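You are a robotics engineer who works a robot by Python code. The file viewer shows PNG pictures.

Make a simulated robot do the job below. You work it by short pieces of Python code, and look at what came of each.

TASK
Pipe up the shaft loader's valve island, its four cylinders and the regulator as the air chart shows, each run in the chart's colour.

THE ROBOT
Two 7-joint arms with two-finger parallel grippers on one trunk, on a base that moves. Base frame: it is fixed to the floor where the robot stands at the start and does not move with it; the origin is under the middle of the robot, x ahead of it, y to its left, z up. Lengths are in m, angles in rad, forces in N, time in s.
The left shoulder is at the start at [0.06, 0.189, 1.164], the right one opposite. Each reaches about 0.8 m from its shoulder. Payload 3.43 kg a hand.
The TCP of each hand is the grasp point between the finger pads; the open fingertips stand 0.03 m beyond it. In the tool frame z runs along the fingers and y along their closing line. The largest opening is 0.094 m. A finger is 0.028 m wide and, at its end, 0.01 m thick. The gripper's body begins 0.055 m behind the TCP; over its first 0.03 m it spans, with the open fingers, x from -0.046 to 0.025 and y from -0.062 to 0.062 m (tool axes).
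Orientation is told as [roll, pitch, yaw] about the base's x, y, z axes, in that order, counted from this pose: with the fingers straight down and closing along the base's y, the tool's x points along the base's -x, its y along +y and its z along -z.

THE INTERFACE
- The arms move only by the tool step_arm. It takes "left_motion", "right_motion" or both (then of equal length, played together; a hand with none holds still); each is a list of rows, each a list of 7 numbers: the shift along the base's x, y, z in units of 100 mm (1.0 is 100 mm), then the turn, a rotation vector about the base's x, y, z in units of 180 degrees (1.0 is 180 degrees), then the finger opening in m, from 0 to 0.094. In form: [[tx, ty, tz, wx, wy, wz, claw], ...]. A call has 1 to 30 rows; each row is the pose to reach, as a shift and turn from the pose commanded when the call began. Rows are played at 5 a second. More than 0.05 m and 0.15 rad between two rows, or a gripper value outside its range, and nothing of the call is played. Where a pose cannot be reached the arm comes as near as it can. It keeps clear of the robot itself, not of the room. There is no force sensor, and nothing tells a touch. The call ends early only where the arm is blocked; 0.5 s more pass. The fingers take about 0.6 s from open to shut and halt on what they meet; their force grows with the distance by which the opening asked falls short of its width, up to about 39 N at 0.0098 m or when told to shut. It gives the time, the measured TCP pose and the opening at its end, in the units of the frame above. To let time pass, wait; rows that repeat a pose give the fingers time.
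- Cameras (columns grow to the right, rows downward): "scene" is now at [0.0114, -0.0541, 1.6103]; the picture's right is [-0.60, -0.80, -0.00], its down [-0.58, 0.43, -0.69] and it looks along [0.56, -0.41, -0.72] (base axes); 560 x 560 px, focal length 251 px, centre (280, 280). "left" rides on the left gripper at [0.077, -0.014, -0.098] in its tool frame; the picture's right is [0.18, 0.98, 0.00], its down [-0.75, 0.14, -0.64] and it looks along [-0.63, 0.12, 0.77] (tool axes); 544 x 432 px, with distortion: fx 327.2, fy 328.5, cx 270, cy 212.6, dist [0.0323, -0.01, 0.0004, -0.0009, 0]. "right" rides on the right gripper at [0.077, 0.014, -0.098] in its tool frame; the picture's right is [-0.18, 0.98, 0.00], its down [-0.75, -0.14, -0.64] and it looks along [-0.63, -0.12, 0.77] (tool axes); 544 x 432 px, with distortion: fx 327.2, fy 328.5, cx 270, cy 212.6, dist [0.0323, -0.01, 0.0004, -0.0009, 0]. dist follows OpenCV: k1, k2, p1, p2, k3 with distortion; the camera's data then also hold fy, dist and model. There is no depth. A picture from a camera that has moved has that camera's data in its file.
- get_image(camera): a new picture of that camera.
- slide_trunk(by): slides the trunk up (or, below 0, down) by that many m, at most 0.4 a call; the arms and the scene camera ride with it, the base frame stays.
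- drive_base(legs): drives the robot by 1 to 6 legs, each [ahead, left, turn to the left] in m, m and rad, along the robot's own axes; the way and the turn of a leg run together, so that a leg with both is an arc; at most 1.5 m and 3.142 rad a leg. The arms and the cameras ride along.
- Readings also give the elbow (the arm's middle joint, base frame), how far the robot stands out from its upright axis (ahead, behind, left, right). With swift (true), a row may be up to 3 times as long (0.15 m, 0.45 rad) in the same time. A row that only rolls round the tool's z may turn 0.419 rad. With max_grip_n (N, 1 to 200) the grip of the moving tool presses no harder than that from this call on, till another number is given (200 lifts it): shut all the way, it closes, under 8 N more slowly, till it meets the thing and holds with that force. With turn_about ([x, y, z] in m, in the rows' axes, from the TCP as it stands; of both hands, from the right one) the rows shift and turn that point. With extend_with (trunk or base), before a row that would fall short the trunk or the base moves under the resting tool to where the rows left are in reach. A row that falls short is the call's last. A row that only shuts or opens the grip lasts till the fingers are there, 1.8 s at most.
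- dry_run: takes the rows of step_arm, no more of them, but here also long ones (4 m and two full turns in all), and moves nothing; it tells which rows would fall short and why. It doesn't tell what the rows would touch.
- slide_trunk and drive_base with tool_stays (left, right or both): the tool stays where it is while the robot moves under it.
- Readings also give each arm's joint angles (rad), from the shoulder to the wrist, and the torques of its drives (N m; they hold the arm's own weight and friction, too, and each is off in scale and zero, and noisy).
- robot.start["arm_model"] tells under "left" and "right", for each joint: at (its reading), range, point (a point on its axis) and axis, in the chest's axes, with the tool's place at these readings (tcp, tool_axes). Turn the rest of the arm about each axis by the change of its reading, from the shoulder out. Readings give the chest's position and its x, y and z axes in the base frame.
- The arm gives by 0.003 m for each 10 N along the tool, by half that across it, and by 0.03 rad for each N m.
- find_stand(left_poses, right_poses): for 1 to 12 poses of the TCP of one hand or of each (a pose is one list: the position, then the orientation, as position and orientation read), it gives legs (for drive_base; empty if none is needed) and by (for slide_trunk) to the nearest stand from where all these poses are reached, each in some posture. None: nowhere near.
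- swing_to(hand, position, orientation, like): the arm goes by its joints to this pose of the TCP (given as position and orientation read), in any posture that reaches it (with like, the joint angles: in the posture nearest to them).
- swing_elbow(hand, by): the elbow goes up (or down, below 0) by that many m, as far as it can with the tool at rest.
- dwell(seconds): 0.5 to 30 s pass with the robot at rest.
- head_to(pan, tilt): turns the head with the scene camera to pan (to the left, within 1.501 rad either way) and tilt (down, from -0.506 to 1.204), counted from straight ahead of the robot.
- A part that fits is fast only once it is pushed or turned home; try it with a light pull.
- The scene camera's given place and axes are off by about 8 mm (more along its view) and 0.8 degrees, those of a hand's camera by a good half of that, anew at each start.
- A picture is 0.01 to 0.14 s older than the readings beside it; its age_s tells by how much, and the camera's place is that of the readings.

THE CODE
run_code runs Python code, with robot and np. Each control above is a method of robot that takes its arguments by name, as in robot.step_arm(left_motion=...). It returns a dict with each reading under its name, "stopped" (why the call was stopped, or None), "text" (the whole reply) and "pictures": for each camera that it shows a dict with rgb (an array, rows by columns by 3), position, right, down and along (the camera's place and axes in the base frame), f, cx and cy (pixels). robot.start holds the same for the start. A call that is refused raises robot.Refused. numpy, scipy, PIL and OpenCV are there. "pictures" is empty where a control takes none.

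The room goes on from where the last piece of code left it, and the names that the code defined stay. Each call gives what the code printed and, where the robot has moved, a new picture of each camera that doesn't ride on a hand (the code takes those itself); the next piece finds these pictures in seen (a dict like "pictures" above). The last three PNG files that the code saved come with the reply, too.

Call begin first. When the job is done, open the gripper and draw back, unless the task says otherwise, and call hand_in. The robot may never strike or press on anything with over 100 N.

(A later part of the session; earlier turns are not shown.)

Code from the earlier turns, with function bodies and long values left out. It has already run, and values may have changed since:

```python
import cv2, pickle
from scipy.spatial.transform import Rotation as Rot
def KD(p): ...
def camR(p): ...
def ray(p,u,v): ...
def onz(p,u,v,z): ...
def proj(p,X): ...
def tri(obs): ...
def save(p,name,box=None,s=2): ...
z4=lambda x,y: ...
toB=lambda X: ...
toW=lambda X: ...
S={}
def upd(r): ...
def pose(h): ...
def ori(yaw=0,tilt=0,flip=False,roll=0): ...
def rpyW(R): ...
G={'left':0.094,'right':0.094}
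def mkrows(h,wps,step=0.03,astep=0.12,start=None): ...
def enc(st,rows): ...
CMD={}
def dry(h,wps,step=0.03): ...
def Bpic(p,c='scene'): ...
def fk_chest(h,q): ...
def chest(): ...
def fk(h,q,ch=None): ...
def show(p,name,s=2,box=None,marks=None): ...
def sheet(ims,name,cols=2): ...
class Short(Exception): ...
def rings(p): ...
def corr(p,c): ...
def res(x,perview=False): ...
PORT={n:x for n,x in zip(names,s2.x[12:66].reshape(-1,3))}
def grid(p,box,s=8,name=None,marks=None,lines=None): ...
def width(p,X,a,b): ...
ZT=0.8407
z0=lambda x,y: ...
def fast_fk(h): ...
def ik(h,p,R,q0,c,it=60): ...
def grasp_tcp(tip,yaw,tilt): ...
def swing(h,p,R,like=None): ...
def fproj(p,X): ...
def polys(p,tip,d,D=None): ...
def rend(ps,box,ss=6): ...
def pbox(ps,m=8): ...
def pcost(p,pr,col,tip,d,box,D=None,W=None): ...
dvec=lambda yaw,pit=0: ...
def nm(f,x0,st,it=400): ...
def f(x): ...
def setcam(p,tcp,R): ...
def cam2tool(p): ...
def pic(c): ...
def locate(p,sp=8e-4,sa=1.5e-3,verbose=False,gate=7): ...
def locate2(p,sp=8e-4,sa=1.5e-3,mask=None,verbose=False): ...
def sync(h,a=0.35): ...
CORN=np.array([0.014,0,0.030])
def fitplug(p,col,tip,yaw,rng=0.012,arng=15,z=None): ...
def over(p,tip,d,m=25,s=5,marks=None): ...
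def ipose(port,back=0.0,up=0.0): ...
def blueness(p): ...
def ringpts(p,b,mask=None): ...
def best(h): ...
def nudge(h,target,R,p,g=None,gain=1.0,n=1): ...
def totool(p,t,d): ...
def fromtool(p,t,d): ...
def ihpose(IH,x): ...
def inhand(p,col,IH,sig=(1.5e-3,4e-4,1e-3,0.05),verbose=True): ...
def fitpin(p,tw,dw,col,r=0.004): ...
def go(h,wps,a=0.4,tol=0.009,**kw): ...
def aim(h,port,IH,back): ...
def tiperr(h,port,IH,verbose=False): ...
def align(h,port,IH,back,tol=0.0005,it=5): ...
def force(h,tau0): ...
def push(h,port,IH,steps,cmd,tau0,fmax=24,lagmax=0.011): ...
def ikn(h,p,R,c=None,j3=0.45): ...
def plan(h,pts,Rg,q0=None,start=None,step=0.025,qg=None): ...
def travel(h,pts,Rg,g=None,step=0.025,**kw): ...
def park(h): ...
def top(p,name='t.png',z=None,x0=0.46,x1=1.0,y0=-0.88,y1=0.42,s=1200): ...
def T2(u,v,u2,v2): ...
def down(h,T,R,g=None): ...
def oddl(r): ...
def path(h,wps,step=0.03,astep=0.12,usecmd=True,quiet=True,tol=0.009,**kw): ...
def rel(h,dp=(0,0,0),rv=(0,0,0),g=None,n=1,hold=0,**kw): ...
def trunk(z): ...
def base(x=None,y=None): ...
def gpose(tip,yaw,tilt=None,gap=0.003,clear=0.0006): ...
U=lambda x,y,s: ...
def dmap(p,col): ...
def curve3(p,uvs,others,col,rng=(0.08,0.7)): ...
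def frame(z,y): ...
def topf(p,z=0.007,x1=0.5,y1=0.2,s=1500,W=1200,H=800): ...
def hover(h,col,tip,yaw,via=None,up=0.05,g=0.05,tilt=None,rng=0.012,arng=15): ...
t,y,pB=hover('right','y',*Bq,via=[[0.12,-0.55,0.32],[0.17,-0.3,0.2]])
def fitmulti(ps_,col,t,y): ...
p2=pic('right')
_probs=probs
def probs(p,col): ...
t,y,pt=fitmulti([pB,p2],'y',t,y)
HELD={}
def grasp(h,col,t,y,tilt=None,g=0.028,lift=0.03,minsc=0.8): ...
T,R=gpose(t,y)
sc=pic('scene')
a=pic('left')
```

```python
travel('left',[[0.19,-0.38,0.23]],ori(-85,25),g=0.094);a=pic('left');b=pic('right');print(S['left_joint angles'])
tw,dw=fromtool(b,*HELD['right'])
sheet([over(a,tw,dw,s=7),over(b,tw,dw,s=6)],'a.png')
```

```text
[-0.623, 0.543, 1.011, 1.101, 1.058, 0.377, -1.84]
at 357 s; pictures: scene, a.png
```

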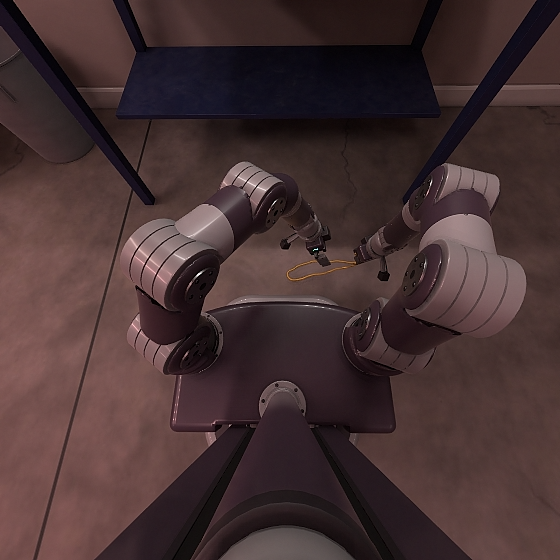

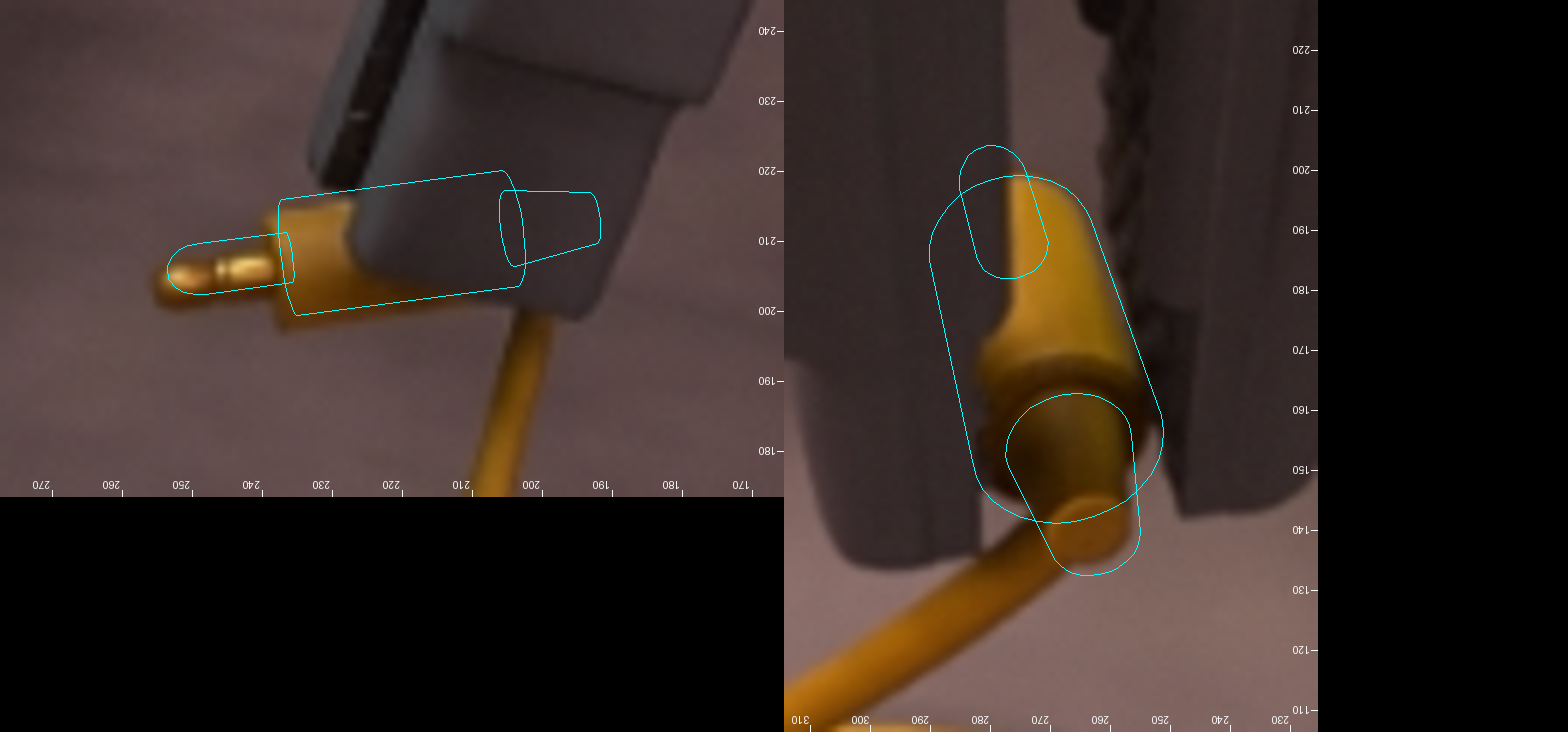

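```python
travel('left',[[0.2,0.1,0.3]],ori(-20,5),g=0.05)
travel('right',[[0.22,-0.27,0.22]],ori(20,12),step=0.015);s1=pic('scene')
travel('right',[[0.2,-0.33,0.42],[0.13,-0.5,0.52]],ori(0,25),step=0.015);print(S['right_joint angles'])
upd(robot.dwell(seconds=1))
sc=pic('scene');sheet([topf(s1,s=1000,W=800,H=550),topf(sc,s=1000,W=800,H=550)],'a.png')
```

```text
wrist: [-0.447, 0.733, 0.483, 1.721, 1.292, -0.023, -1.187] planned min j6 -0.02
  wrist: [0.328, -0.147, -0.143, 2.576, 0.311, 0.452, -0.574] planned min j6 -0.0
[0.328, -0.147, -0.143, 2.576, 0.311, 0.452, -0.574]
at 373 s; pictures: scene, a.png
```

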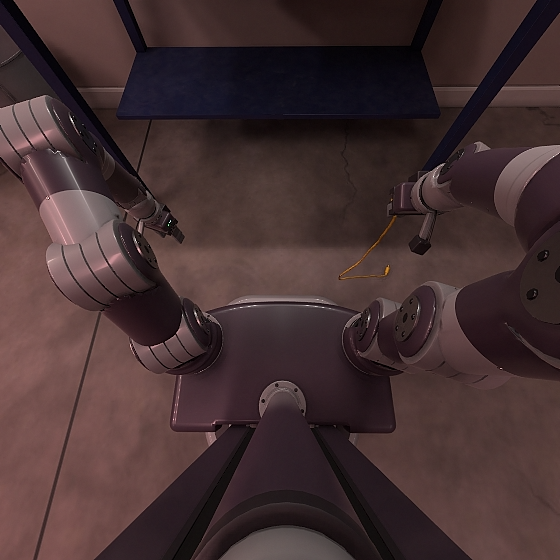

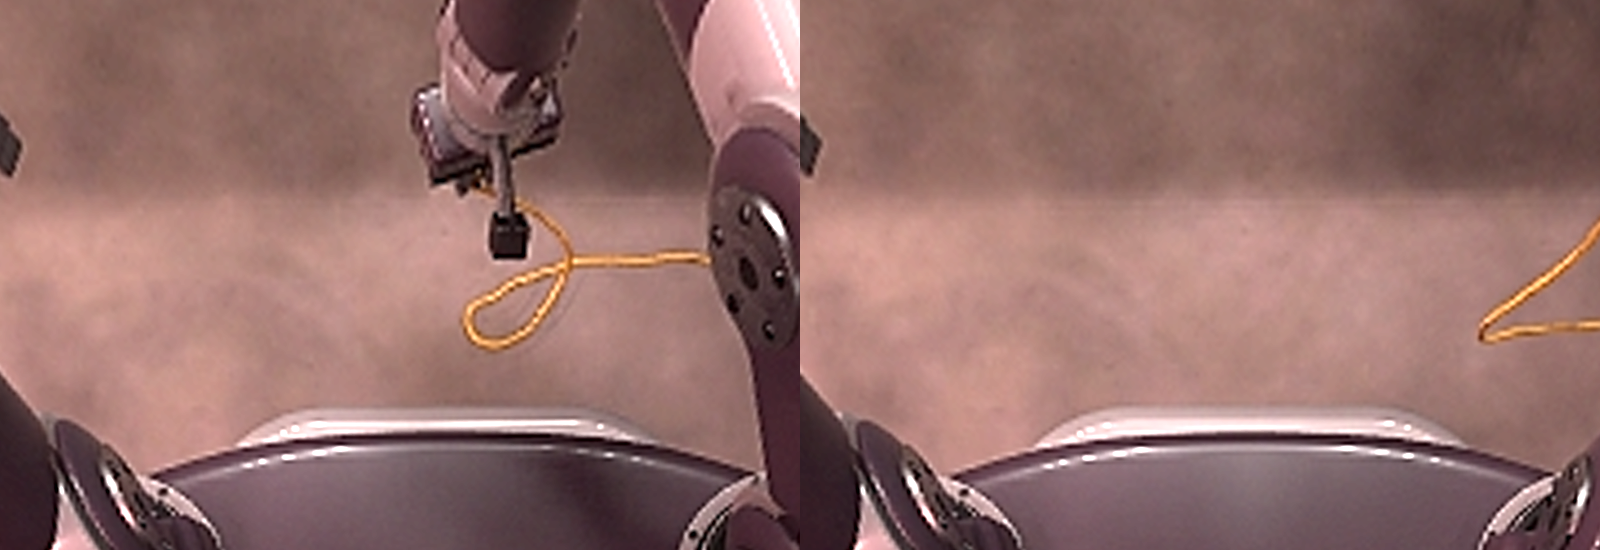

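```python
trunk(0.80)
travel('right',[[0.2,-0.4,0.78],[0.22,-0.2,0.78]],ori(20,28),step=0.012);upd(robot.dwell(seconds=3));print(S['right_joint angles'])
travel('left',[[0.2,0.2,0.35]],ori(-88,22),g=0.094)
a=pic('left');show(a,'a.png',1.5)
```

```text
[-0.651, 0.274, -0.108, 2.061, -0.323, 0.468, 0.56]
at 390 s; pictures: scene, a.png
```

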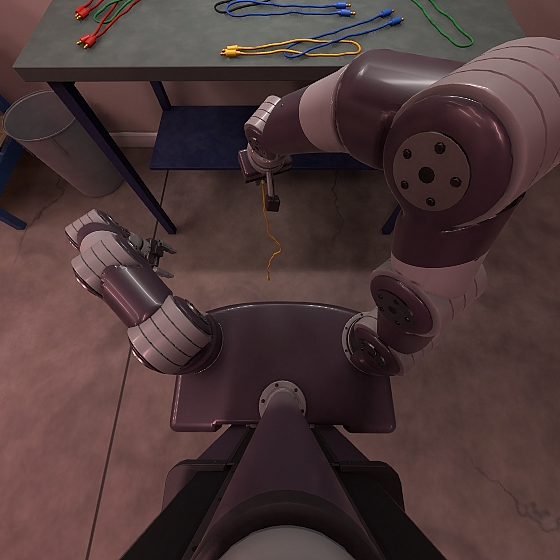

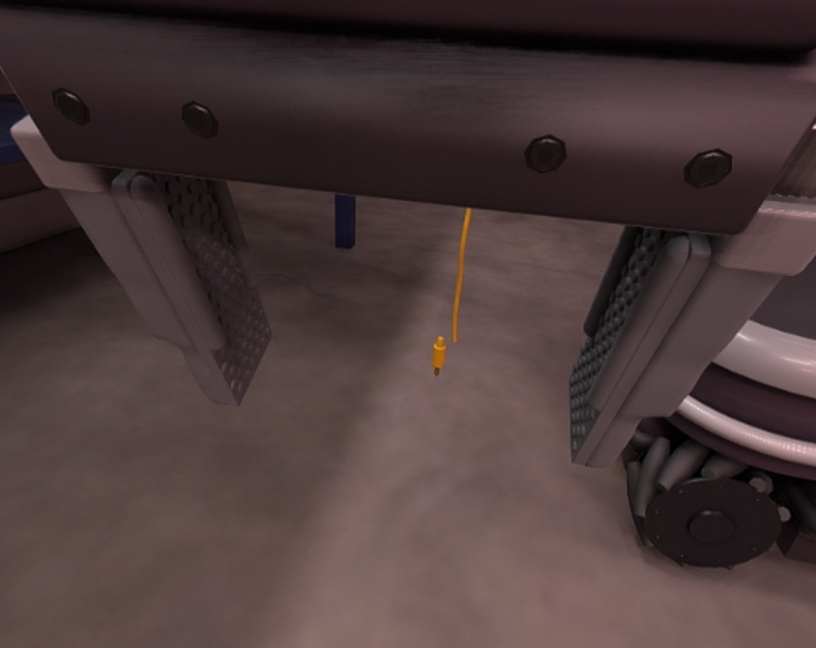

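```python
go('right',[([0.23,-0.18,0.715],ori(20,22))],step=0.008);upd(robot.dwell(seconds=1))
travel('right',[[0.22,-0.35,0.68],[0.2,-0.62,0.57]],ori(-10,12),step=0.01);print(S['right_joint angles'])
sc=pic('scene');a=pic('left');sheet([show(a,None,1.3),topf(sc,s=1000,W=800,H=550)],'a.png')
```

```text
[0.536, 0.506, 0.337, 1.951, 0.468, 0.168, -0.817]
at 407 s; pictures: scene, a.png
```

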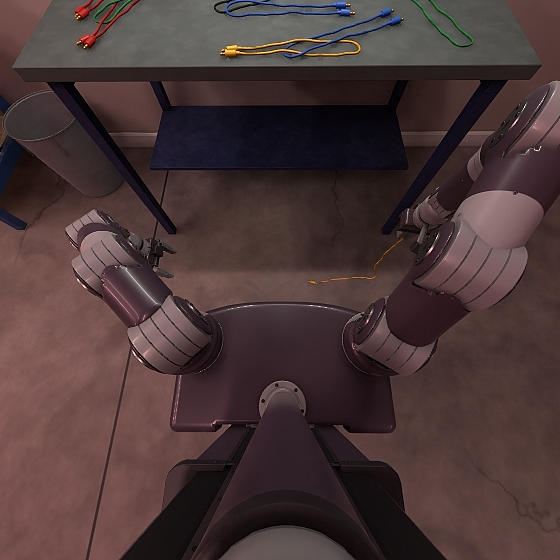

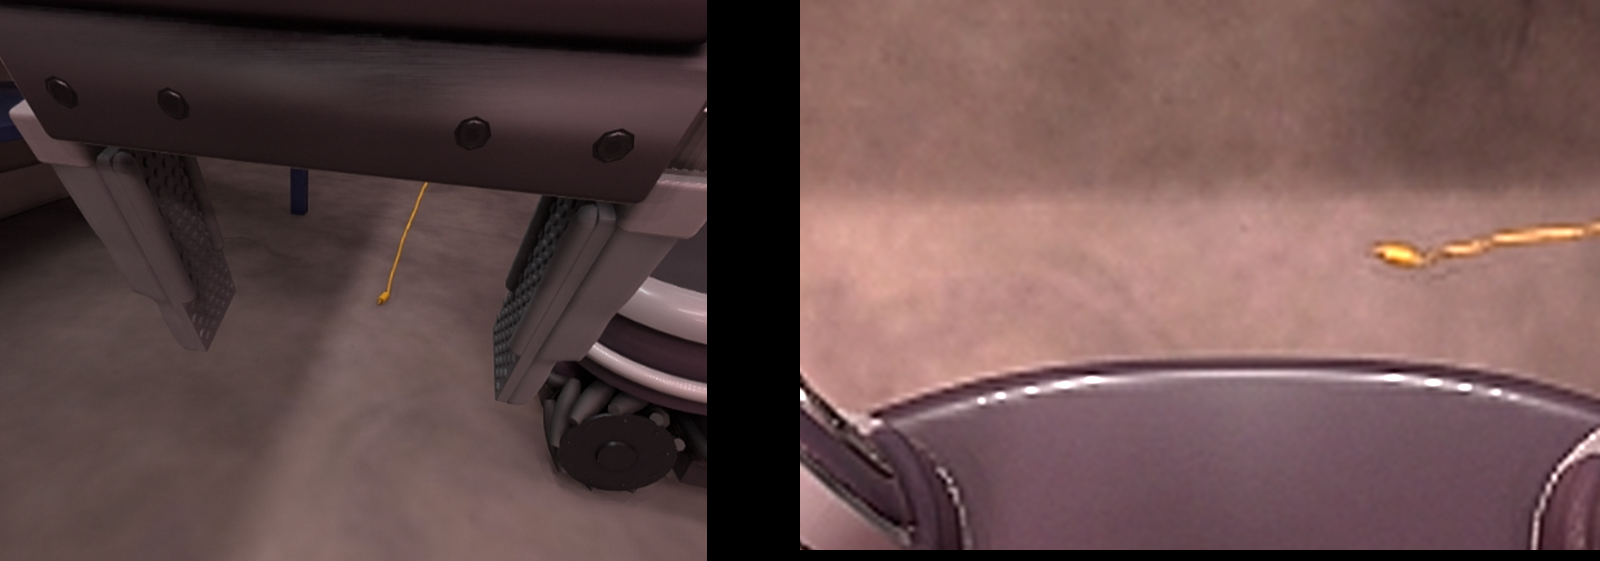

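```python
travel('left',[[0.2,0.15,0.55]],ori(0,5),g=0.05)
trunk(0.66);base(y=-0.33);trunk(0.52)
print(pose('right')[0],pose('left')[0])
sc=pic('scene');topf(sc,y1=0.0,s=1200,W=1100,H=600).save('a.png')
```

```text
base [-0.1988 -0.3311  0.665 ] 0.29 None
[ 0.2003 -0.7007  0.2899] [0.1993 0.0671 0.2701]
at 417 s; pictures: scene, a.png
```

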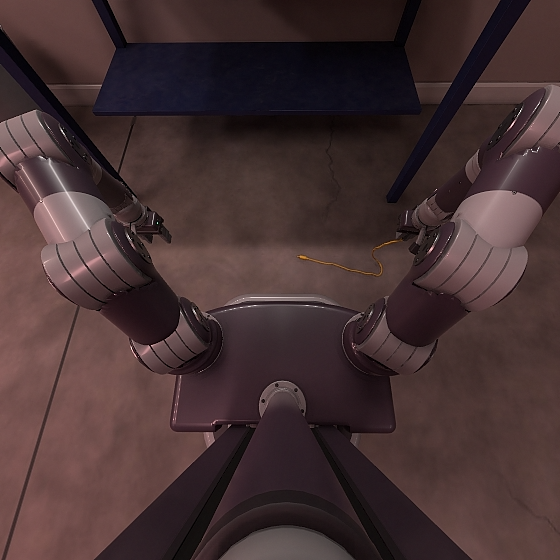

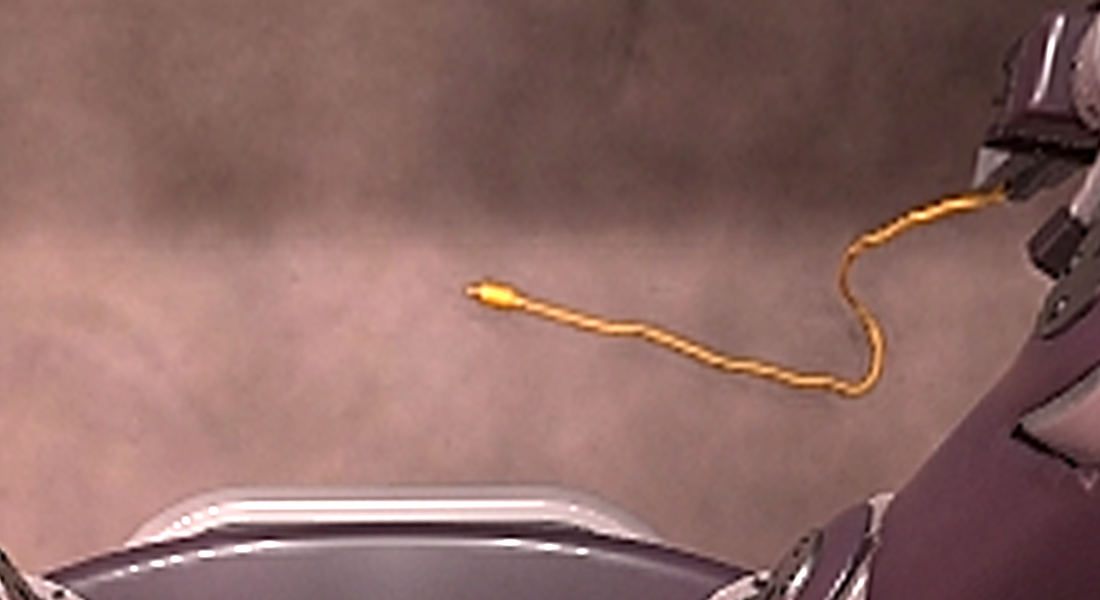

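```python
r=upd(robot.drive_base(legs=[[0.04,-0.09,0]],tool_stays='right'));print(r['stopped'],chest()[0],pose('right')[0],S['right_joint angles'])
for k in CMD: CMD[k]=pose(k)
A=(np.array([0.257,-0.39,0.009]),78);print(ikn('left',*gpose(*A)))
t,y,pA=hover('left','y',*A,via=[[0.25,-0.25,0.2]])
```

```text
None [-0.1578 -0.4211  0.5213] [ 0.2023 -0.6991  0.2899] [0.321, 0.143, 0.792, 1.963, 0.777, 0.044, -0.92]
(array([-0.6927,  1.4164,  0.4688,  0.8765, -0.5798,  0.6503,  2.5663]), True)
hover [ 0.2588 -0.3908  0.009 ] 76.1 0.95 [-0.698, 1.155, 0.686, 0.876, -0.548, 0.691, 2.531]
at 424 s; pictures: scene, a.png
```

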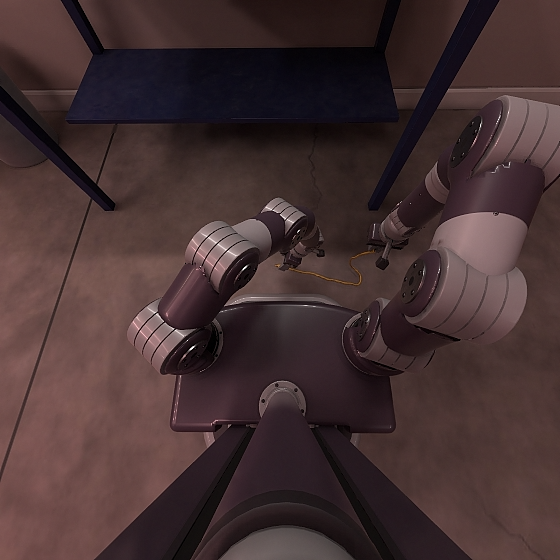

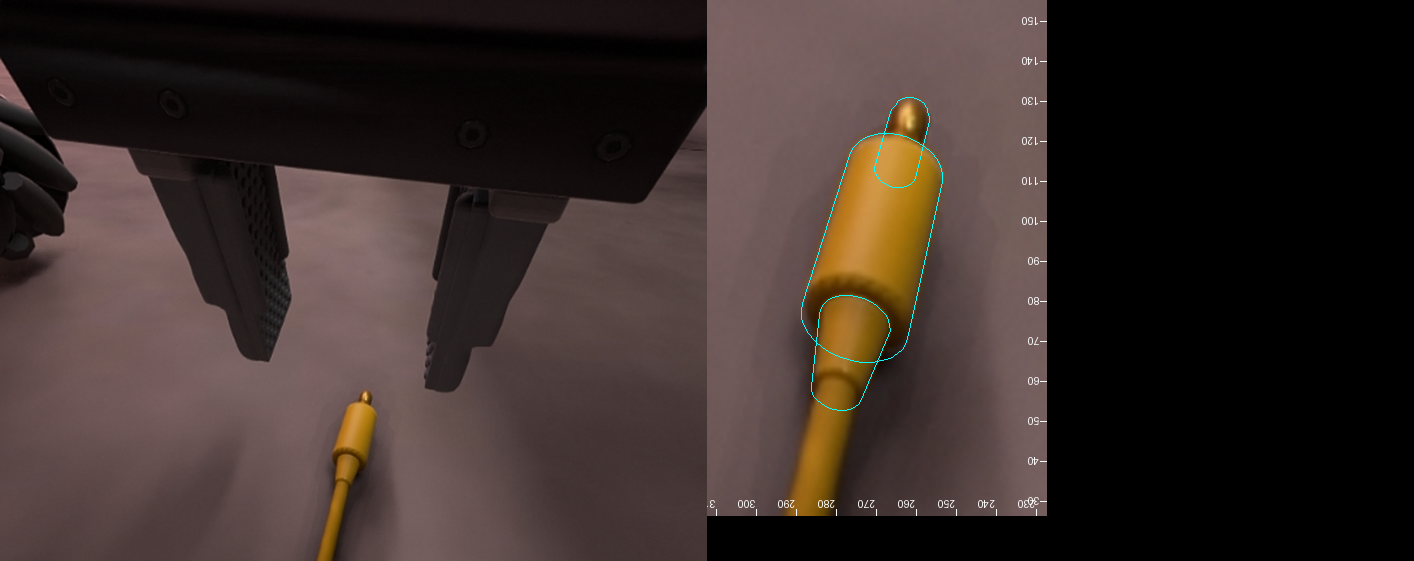

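```python
t,y,sc_=fitplug(pA,'y',t,y,rng=0,arng=0,z=0.0078)
pL=grasp('left','y',t,y)
travel('left',[[0.27,-0.38,0.2],[0.28,-0.28,0.40]],ori(0,15),step=0.015);print(S['left_joint angles'])
travel('right',[[0.28,-0.58,0.40]],ori(0,15),step=0.015);print(S['right_joint angles'],S['left_finger_gap'],S['right_finger_gap'])
```

```text
fit [ 0.2604 -0.3895  0.0078] 76.0 0.96 hand-goal mm [-2.1 -1.3 22. ]
  fit [ 0.2604 -0.3882  0.0078] 76.1 0.96 hand-goal mm [-0.4 -0.1  2.2]
  fit [ 0.26   -0.39    0.0078] 76.1 0.93 hand-goal mm [ 1.1  1.3 -0.2]
  gap 0.0124 0.0124 IH [-27.1057   0.      39.6892] lat 0.9
[-0.147, 0.11, 0.499, 1.873, -0.091, 0.408, 0.227]
[-0.079, 0.309, 0.106, 2.131, -0.052, 0.335, 0.133] 0.0124 0.0124
at 436 s; pictures: scene, b.png
```

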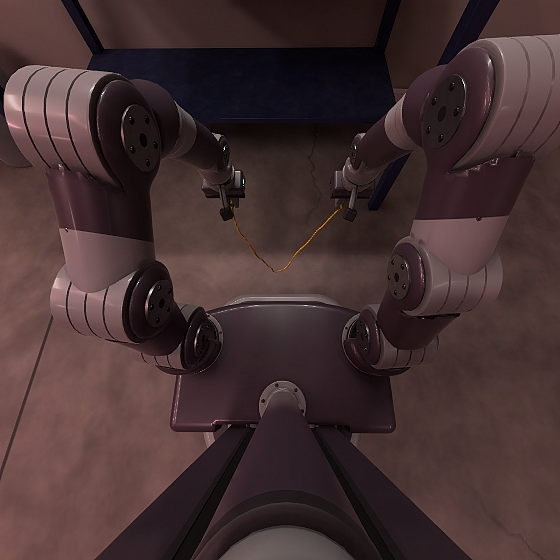

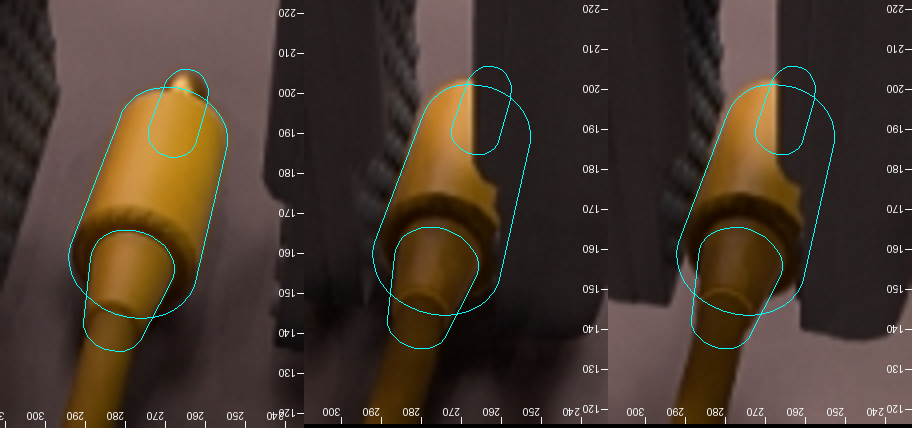

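```python
travel('left',[[0.28,-0.21,0.41]],ori(0,15),step=0.015);travel('right',[[0.28,-0.63,0.41]],ori(0,15),step=0.015)
trunk(0.91);trunk(1.30);print(pose('left')[0],pose('right')[0])
upd(robot.head_to(pan=0,tilt=0.9))
base(x=0.05,y=-0.31);upd(robot.dwell(seconds=2))
```

```text
[ 0.2809 -0.2093  1.1875] [ 0.279  -0.6299  1.1873]
base [ 0.049  -0.3112  1.2995] 0.46 None
at 456 s; pictures: scene
```

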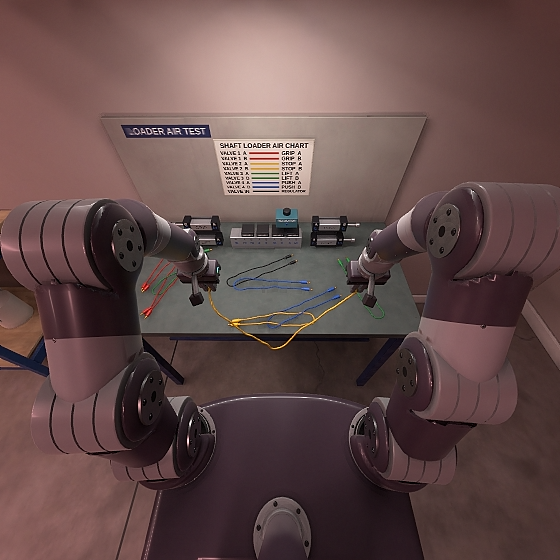

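```python
trunk(1.33);base(x=0.275,y=-0.31)
def fmask(p,IH=None):
    m=np.zeros((432,544),np.uint8);g=p['gap']/2
    for s in(1,-1):
        P=np.array([[x,s*y,z] for x in(-0.0145,0.0145) for y,z in[(g-0.0008,0.0305),(g+0.010,0.0305),(g-0.0018,0.005),(g+0.016,0.005),(g-0.0018,-0.05),(g+0.02,-0.05)]])
        cv2.fillConvexPoly(m,cv2.convexHull(np.round(fproj(p,p['tcp']+P@p['R'].T)).astype(np.int32)),1)
    if IH is not None:
        for P in polys(p,*fromtool(p,*IH)): cv2.fillConvexPoly(m,np.round(P).astype(np.int32),1)
    return cv2.dilate(m,np.ones((2,2),np.uint8))
def tiperr(h,port,IH,verbose=False):
    p=pic(h);q,c=locate2(p,mask=fmask(p,IH),verbose=verbose);t,d=fromtool(q,*IH);q['cnt']=c
    return q,t-PORT[port],d
def upv(IH):
    n=np.cross([0,1,0],IH[1]);return n*-np.sign(n[2])
def fixIH(h,al=0.0018,up=-0.0003,lat=0.0):
    t,d=HELD[h];return (t+al*d+up*upv(HELD[h])+[0,lat,0],d)
def align(h,port,IH,back,tol=0.0005,it=5,verbose=True):
    for i in range(it):
        q,e,d=tiperr(h,port,IH);e2=e+[back,0,0]
        done=np.linalg.norm(e2[1:])<tol and abs(e2[0])<0.002
        if verbose and (done or i==it-1 or i==0): print('  align',i,np.round(e*1e3,1),'dir',np.round(np.degrees(d[1:]),1),q['cnt'])
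        if done or i==it-1: break
        T,R=aim(h,port,IH,back);rv=Rot.from_matrix(R@q['R'].T).as_rotvec()
        if np.linalg.norm(rv)<0.012: rv*=0
        dp=-e2-np.cross(rv,q['R']@IH[0])
        rel(h,dp*(1 if np.linalg.norm(e2)>0.002 else 0.8),rv,n=max(1,int(np.linalg.norm(dp)/0.008)+1),hold=1)
    return q,e
def insert(h,port,IH,e):
    tau0=np.array(S[h+'_joint torques']);cmd=e[0];log=[];qs=[]
    def st(s):
        nonlocal cmd
        rel(h,(s,0,0),n=max(1,int(abs(s)/0.0031)+1),hold=1);cmd+=s
        q,e,d=tiperr(h,port,IH);F=force(h,tau0);log.append((cmd,e,F));qs.append(q)
        print('  cmd %.1f'%(cmd*1e3),'tip',np.round(e*1e3,1),'F',np.round(F),'gap',S[h+'_finger_gap']);return e,F
    e,F=st(0.003-cmd)
    for i in range(12):
        prev=e[0];e,F=st(0.003)
        if e[0]<0.004 and cmd-e[0]>0.0055: st(-0.004-cmd);raise Short('pin did not enter')
        if e[0]>0.0115 and cmd-e[0]>0.008 and F[0]>13 and e[0]-prev<0.0012: break
        if F[0]>24 or cmd-e[0]>0.014: break
    deep=max(l[1][0] for l in log[-2:]);qdeep=qs[-1]
    e,F=st(deep+0.002-cmd)
    for i in range(4):
        if F[0]<-3.5 or cmd<deep-0.0025: break
        e,F=st(-0.002)
    print('  deepest %.1f, under pull %.1f (F %.0f)'%(deep*1e3,e[0]*1e3,F[0]))
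    rel(h,(e[0]-cmd if e[0]>cmd else 0.001,0,0))
    sheet([over(q,*fromtool(q,*IH),s=4,m=18) for q in(qs[0],qdeep,qs[-1])],'b.png',3)
    return deep,e[0]
def release(h,g=0.026):
    rel(h,g=g);CMD[h]=pose(h);rel(h,(-0.008,0,0.035),n=3)
IHL=fixIH('left',up=0.0);IHR=fixIH('right',al=0.0016,up=-0.0006)
print(pose('left')[0],pose('right')[0])
travel('left',[[0.76,-0.17,1.22]],ori(0,18),step=0.015);travel('right',[[0.76,-0.48,1.22]],ori(0,18),step=0.015)
trunk(1.22);print(pose('left')[0],pose('right')[0],S['left_joint angles'],S['right_joint angles'])
```

```text
base [ 0.277  -0.3087  1.3282] 0.53 None
[ 0.7116 -0.0952  1.2181] [ 0.7133 -0.5177  1.2181]
[ 0.7596 -0.1708  1.1132] [ 0.7577 -0.4789  1.1127] [-0.15, 0.223, 0.408, 1.761, -0.112, 0.433, 0.234] [-0.042, 0.38, 0.075, 2.0, -0.042, 0.37, 0.087]
at 465 s; pictures: scene
```

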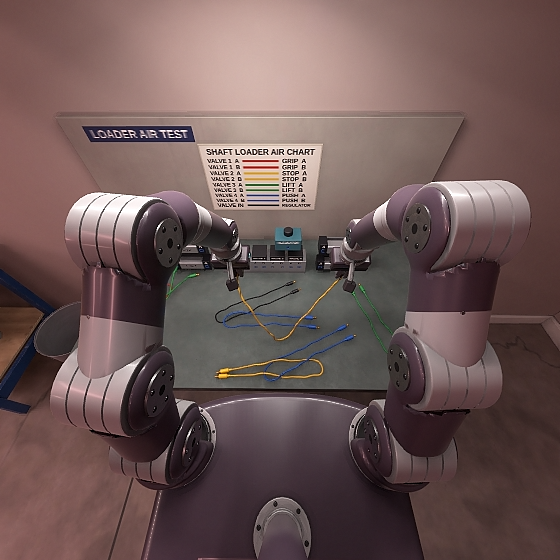

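```python
def both(gl,gr,n=14):
    kw={}
    for h,(T,R) in(('left',gl),('right',gr)):
        p0,Rs=CMD[h];rv=Rot.from_matrix(R@Rs.T).as_rotvec()
        kw[h+'_motion']=enc((p0,Rs),[(p0+(np.array(T)-p0)*i/n,Rot.from_rotvec(rv*i/n).as_matrix()@Rs,G[h]) for i in range(1,n+1)])
    r=upd(robot.step_arm(**kw))
    if r['stopped'] or oddl(r):
        for k in CMD: CMD[k]=pose(k)
        raise Short(str((r['stopped'],oddl(r))))
    CMD['left']=(np.array(gl[0]),gl[1]);CMD['right']=(np.array(gr[0]),gr[1]);sync('left');sync('right')
gl=aim('left','2A',IHL,0.025);gr=aim('right','STOPA',IHR,0.025)
both((gl[0]+[-0.02,0,0.02],gl[1]),(gr[0]+[-0.02,0,0.02],gr[1]),18);both(gl,gr,4)
print(S['left_joint angles'],S['right_joint angles'])
q,e=align('left','2A',IHL,0.025,tol=0.001,it=2)
q,e=align('left','2A',IHL,0.005)
sheet([show(q,None,1.3,marks=q.get('rpts')),over(q,*fromtool(q,*IHL),s=5)],'a.png')
```

```text
[-0.155, 1.066, 0.349, 1.049, -0.183, 0.3, 0.314] [-0.068, 1.148, 0.096, 1.293, -0.131, 0.223, 0.202]
  align 0 [-24.4   0.7  -0.2] dir [ 0.2 -0.1] {'IN': 40, '1A': 27, '2B': 21, '3A': 40, '3B': 40}
  align 0 [-24.4   0.7  -0.2] dir [ 0.2 -0.1] {'IN': 40, '1A': 27, '2B': 21, '3A': 40, '3B': 40}
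  align 1 [-6.1 -0.1 -0.4] dir [ 0.2 -0.2] {'IN': 40, '1A': 40, '2B': 24, '3A': 40, '3B': 40}
at 472 s; pictures: scene, a.png
```

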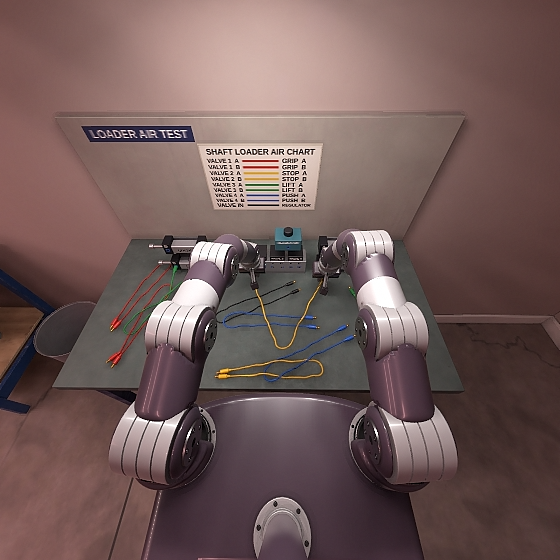

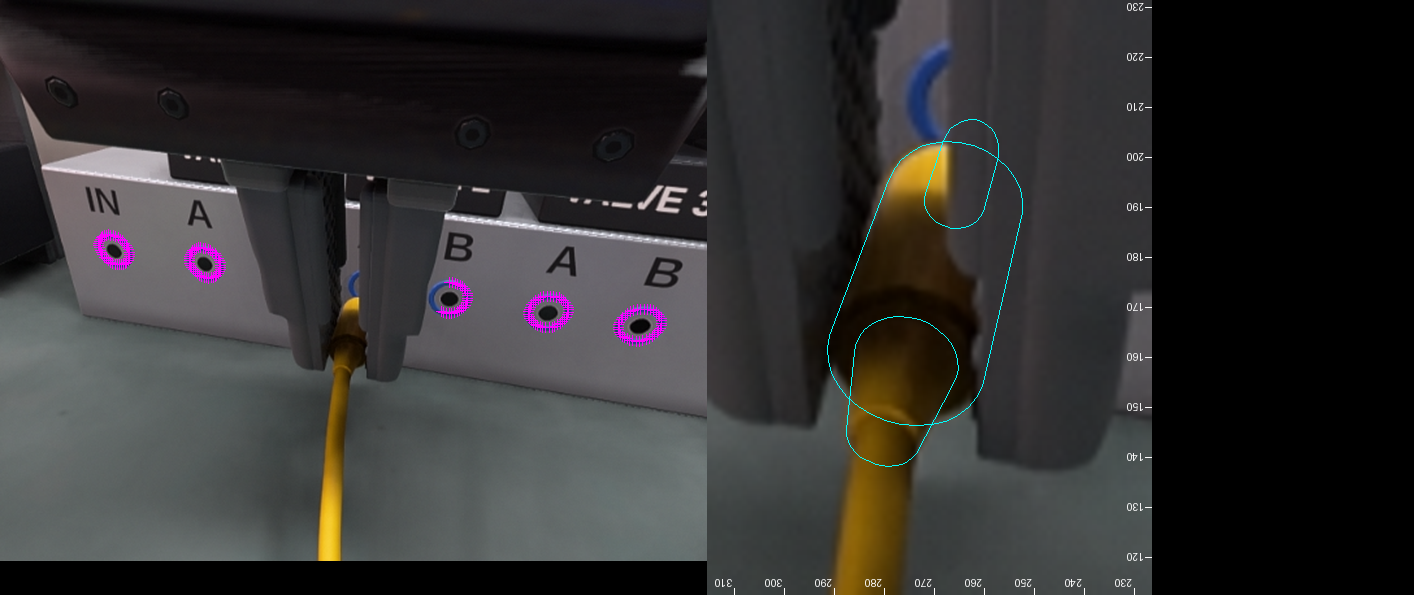

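```python
insert('left','2A',IHL,e)
q,e=align('right','STOPA',IHR,0.025,tol=0.001,it=2)
q,e=align('right','STOPA',IHR,0.005)
sheet([show(q,None,1.3,marks=q.get('rpts')),over(q,*fromtool(q,*IHR),s=5)],'a.png')
```

```text
cmd 3.0 tip [ 3.2 -0.1 -0.2] F [ 2. -1. -2.] gap 0.0124
  cmd 6.0 tip [ 5.2 -0.1 -0.3] F [ 3. -2.  0.] gap 0.0124
  cmd 9.0 tip [ 8.2 -0.  -0.2] F [ 3. -1.  0.] gap 0.0124
  cmd 12.0 tip [ 9.2 -0.  -0.2] F [ 6. -2. -0.] gap 0.0124
  cmd 15.0 tip [10.7 -0.  -0.3] F [ 9. -0. -0.] gap 0.0124
  cmd 18.0 tip [14.7  0.  -0.3] F [9. 0. 1.] gap 0.0124
  cmd 21.0 tip [14.7  0.  -0.5] F [13.  0. -0.] gap 0.0124
  cmd 24.0 tip [14.9  0.1 -1.1] F [16. -1.  2.] gap 0.0124
  cmd 16.9 tip [14.9  0.1 -1. ] F [ 6. -1.  2.] gap 0.0124
  cmd 14.9 tip [14.9  0.1 -0.9] F [ 1. -2.  3.] gap 0.0124
  cmd 12.9 tip [14.8  0.1 -0.9] F [-1. -2.  2.] gap 0.0124
  cmd 10.9 tip [14.8  0.1 -0.9] F [-5. -2.  3.] gap 0.0124
  deepest 14.9, under pull 14.8 (F -5)
  align 0 [-24.8   0.2   0.3] dir [-0.1  0. ] {'4A': 40, '4B': 40, 'STOPB': 40}
  align 0 [-24.8   0.2   0.3] dir [-0.1  0. ] {'4A': 40, '4B': 40, 'STOPB': 40}
  align 2 [-4.6  0.3  0. ] dir [-0.1  0. ] {'4A': 33, '4B': 40, 'STOPB': 40}
at 482 s; pictures: scene, b.png, a.png
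```

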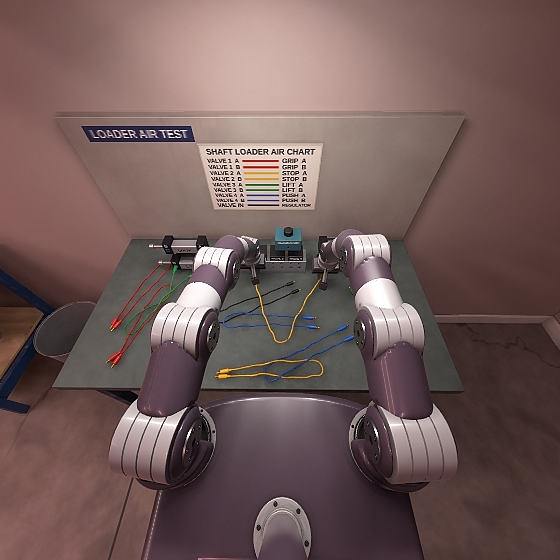

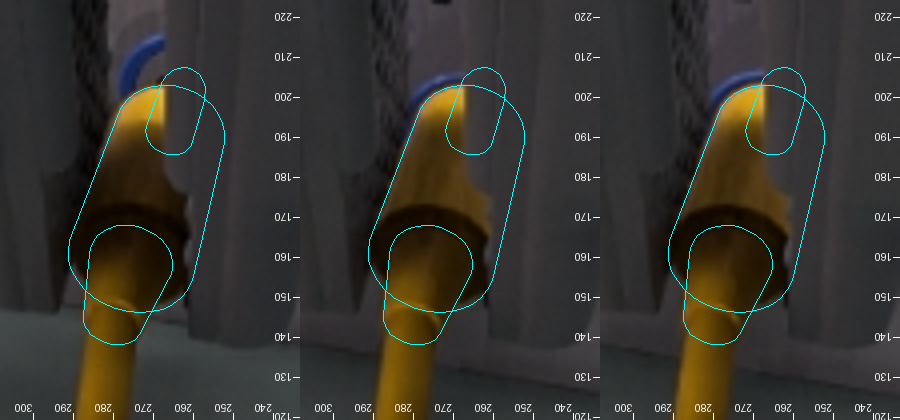

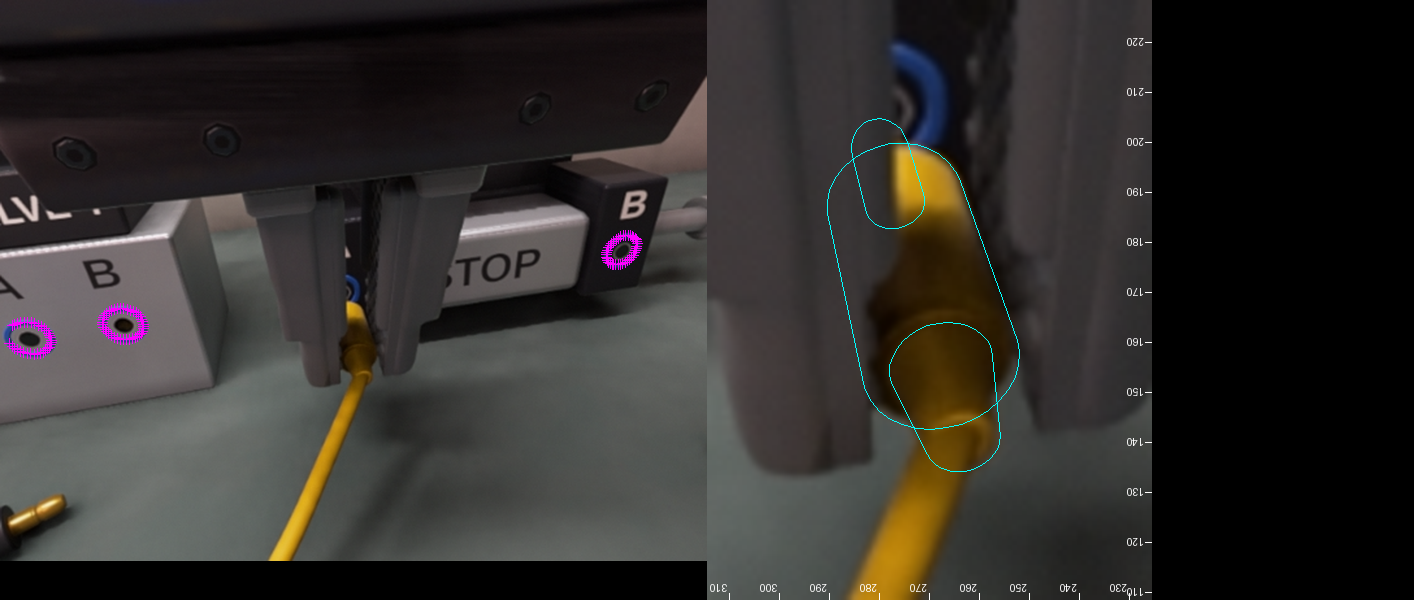

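```python
d,e2=insert('right','STOPA',IHR,e)
if d>0.0125 and e2>d-0.001:
    release('right');release('left')
    PARK={'left':([0.56,0.22,1.10],ori(35,8)),'right':([0.56,-0.84,1.10],ori(-35,8))}
    park('left');park('right');top(pic('scene'))
```

```text
cmd 3.0 tip [ 2.5 -0.3 -0.8] F [-1.  0.  2.] gap 0.0124
  cmd 6.0 tip [ 3.6 -0.4 -0.8] F [1. 0. 3.] gap 0.0124
  cmd 9.0 tip [ 6.2 -0.4 -0.7] F [2. 0. 5.] gap 0.0124
  cmd 12.0 tip [ 8.5 -0.4 -0.7] F [5. 0. 4.] gap 0.0124
  cmd 15.0 tip [ 9.6 -0.4 -1. ] F [8. 0. 4.] gap 0.0124
  cmd 18.0 tip [13.2 -0.4 -1.1] F [6. 0. 6.] gap 0.0124
  cmd 21.0 tip [14.3 -0.5 -1.1] F [ 9. -0.  6.] gap 0.0124
  cmd 24.0 tip [14.3 -0.4 -1.3] F [13.  0.  5.] gap 0.0124
  cmd 16.3 tip [14.4 -0.4 -0.8] F [0. 0. 5.] gap 0.0124
  cmd 14.3 tip [14.4 -0.3 -0.5] F [-3.  0.  2.] gap 0.0124
  cmd 12.3 tip [14.3 -0.4 -0.1] F [-8.  0.  1.] gap 0.0124
  deepest 14.3, under pull 14.3 (F -8)
at 500 s; pictures: scene, b.png, t.png
```

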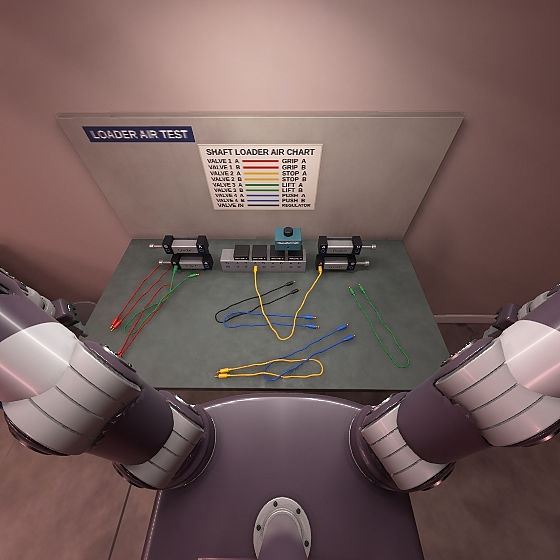

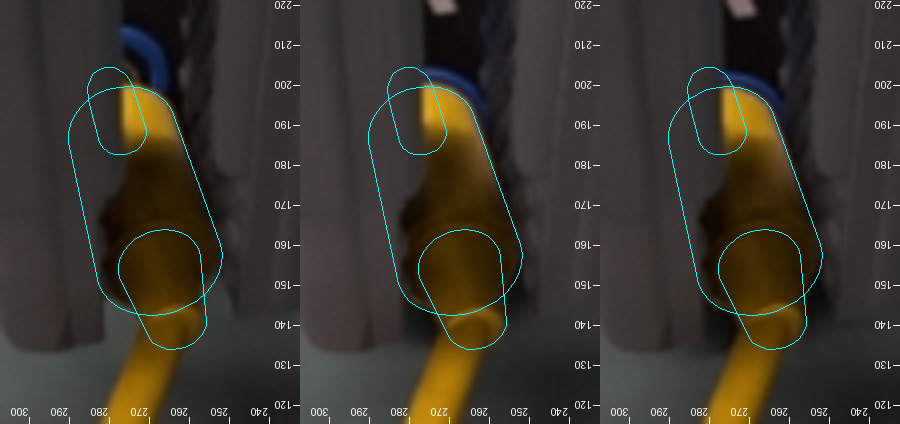

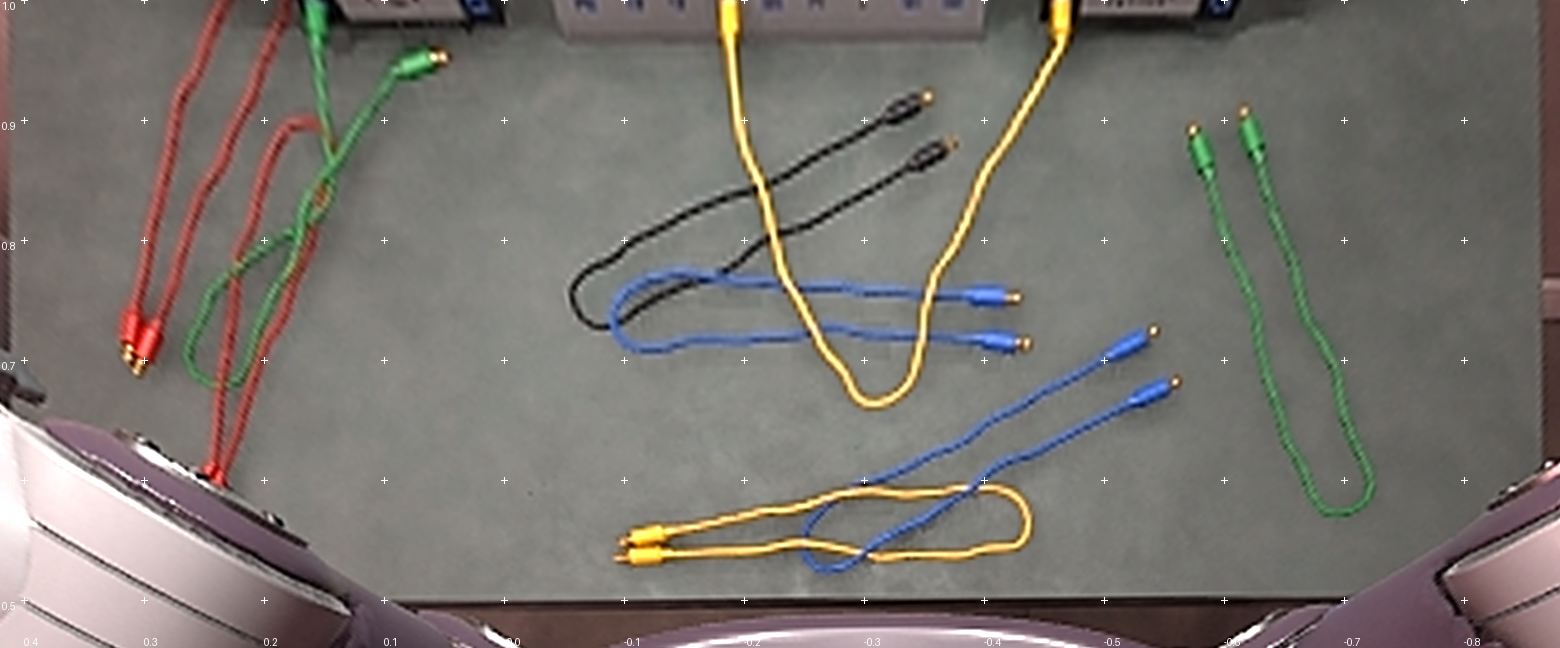

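```python
base(x=0.295,y=-0.225)
def park(h):
    sg=1 if h=='left' else -1;c=chest()[0];p=CMD[h][0]
    travel(h,[[min(p[0],0.84)-0.02,p[1],max(p[2],1.05)],[c[0]+0.24,c[1]+0.54*sg,1.10]],ori(40*sg,8),step=0.04)
h='left';R=ori(-30,12)
travel(h,[[0.8,0.14,1.02],[0.89,0.105,0.93]],R,g=0.05);print(S['left_joint angles'])
p=best(h);show(p,'a.png',2,marks=fproj(p,np.array([[0.915,0.097,ZT+.003],[0.9,0.108,ZT+.003]])))
```

```text
base [ 0.2957 -0.2225  1.2208] 0.53 None
[0.3, 1.082, 0.279, 0.967, 0.251, 0.686, -1.016]
at 507 s; pictures: scene, a.png
```

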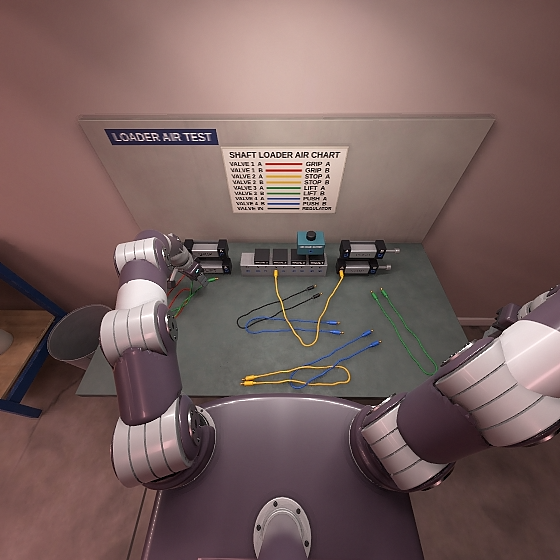

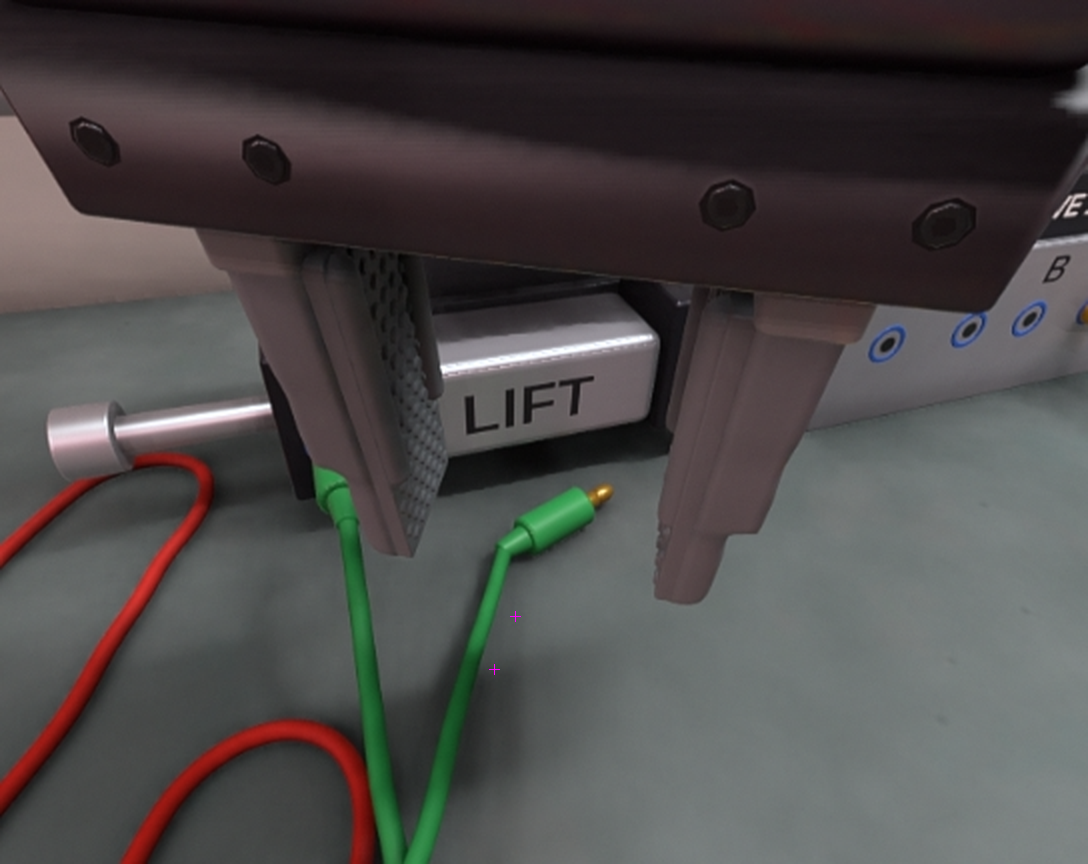

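```python
A=onz(p,*U(492,592,2),0.848);B=onz(p,*U(472,665,2),0.848);yw=np.degrees(np.arctan2(*(A-B)[1::-1]));print(A,B,yw)
def grabtube(h,X,yw,tilt=10,g=0.02):
    R=ori(yw,tilt);d=dvec(np.radians(yw));T=np.array([X[0],X[1],ZT+0.0006])-0.010*d-R@CORN
    go(h,[(T+[0,0,0.04],R,g)],step=0.02);down(h,T,R);rel(h,g=0.0);print('gap',S[h+'_finger_gap'])
    if S[h+'_finger_gap']<0.002: raise Short('missed')
    return T,R
T,R=grabtube(h,(A+B)/2,yw,12)
go(h,[(T+[-0.02,-0.01,0.008],R),([0.85,0.02,0.882],ori(-45,12)),([0.82,-0.03,0.88],ori(-50,12))],step=0.01)
a=pic('left');rel(h,g=0.03);upd(robot.dwell(seconds=0.5));rel(h,(0,0,0.06),n=4);b=best(h)
sheet([show(a,None,1.4),show(b,None,1.4)],'a.png')
```

```text
[0.9228 0.1022 0.848 ] [0.9005 0.1143 0.848 ] -28.329676303878568
gap 0.0042
at 517 s; pictures: scene, a.png
```

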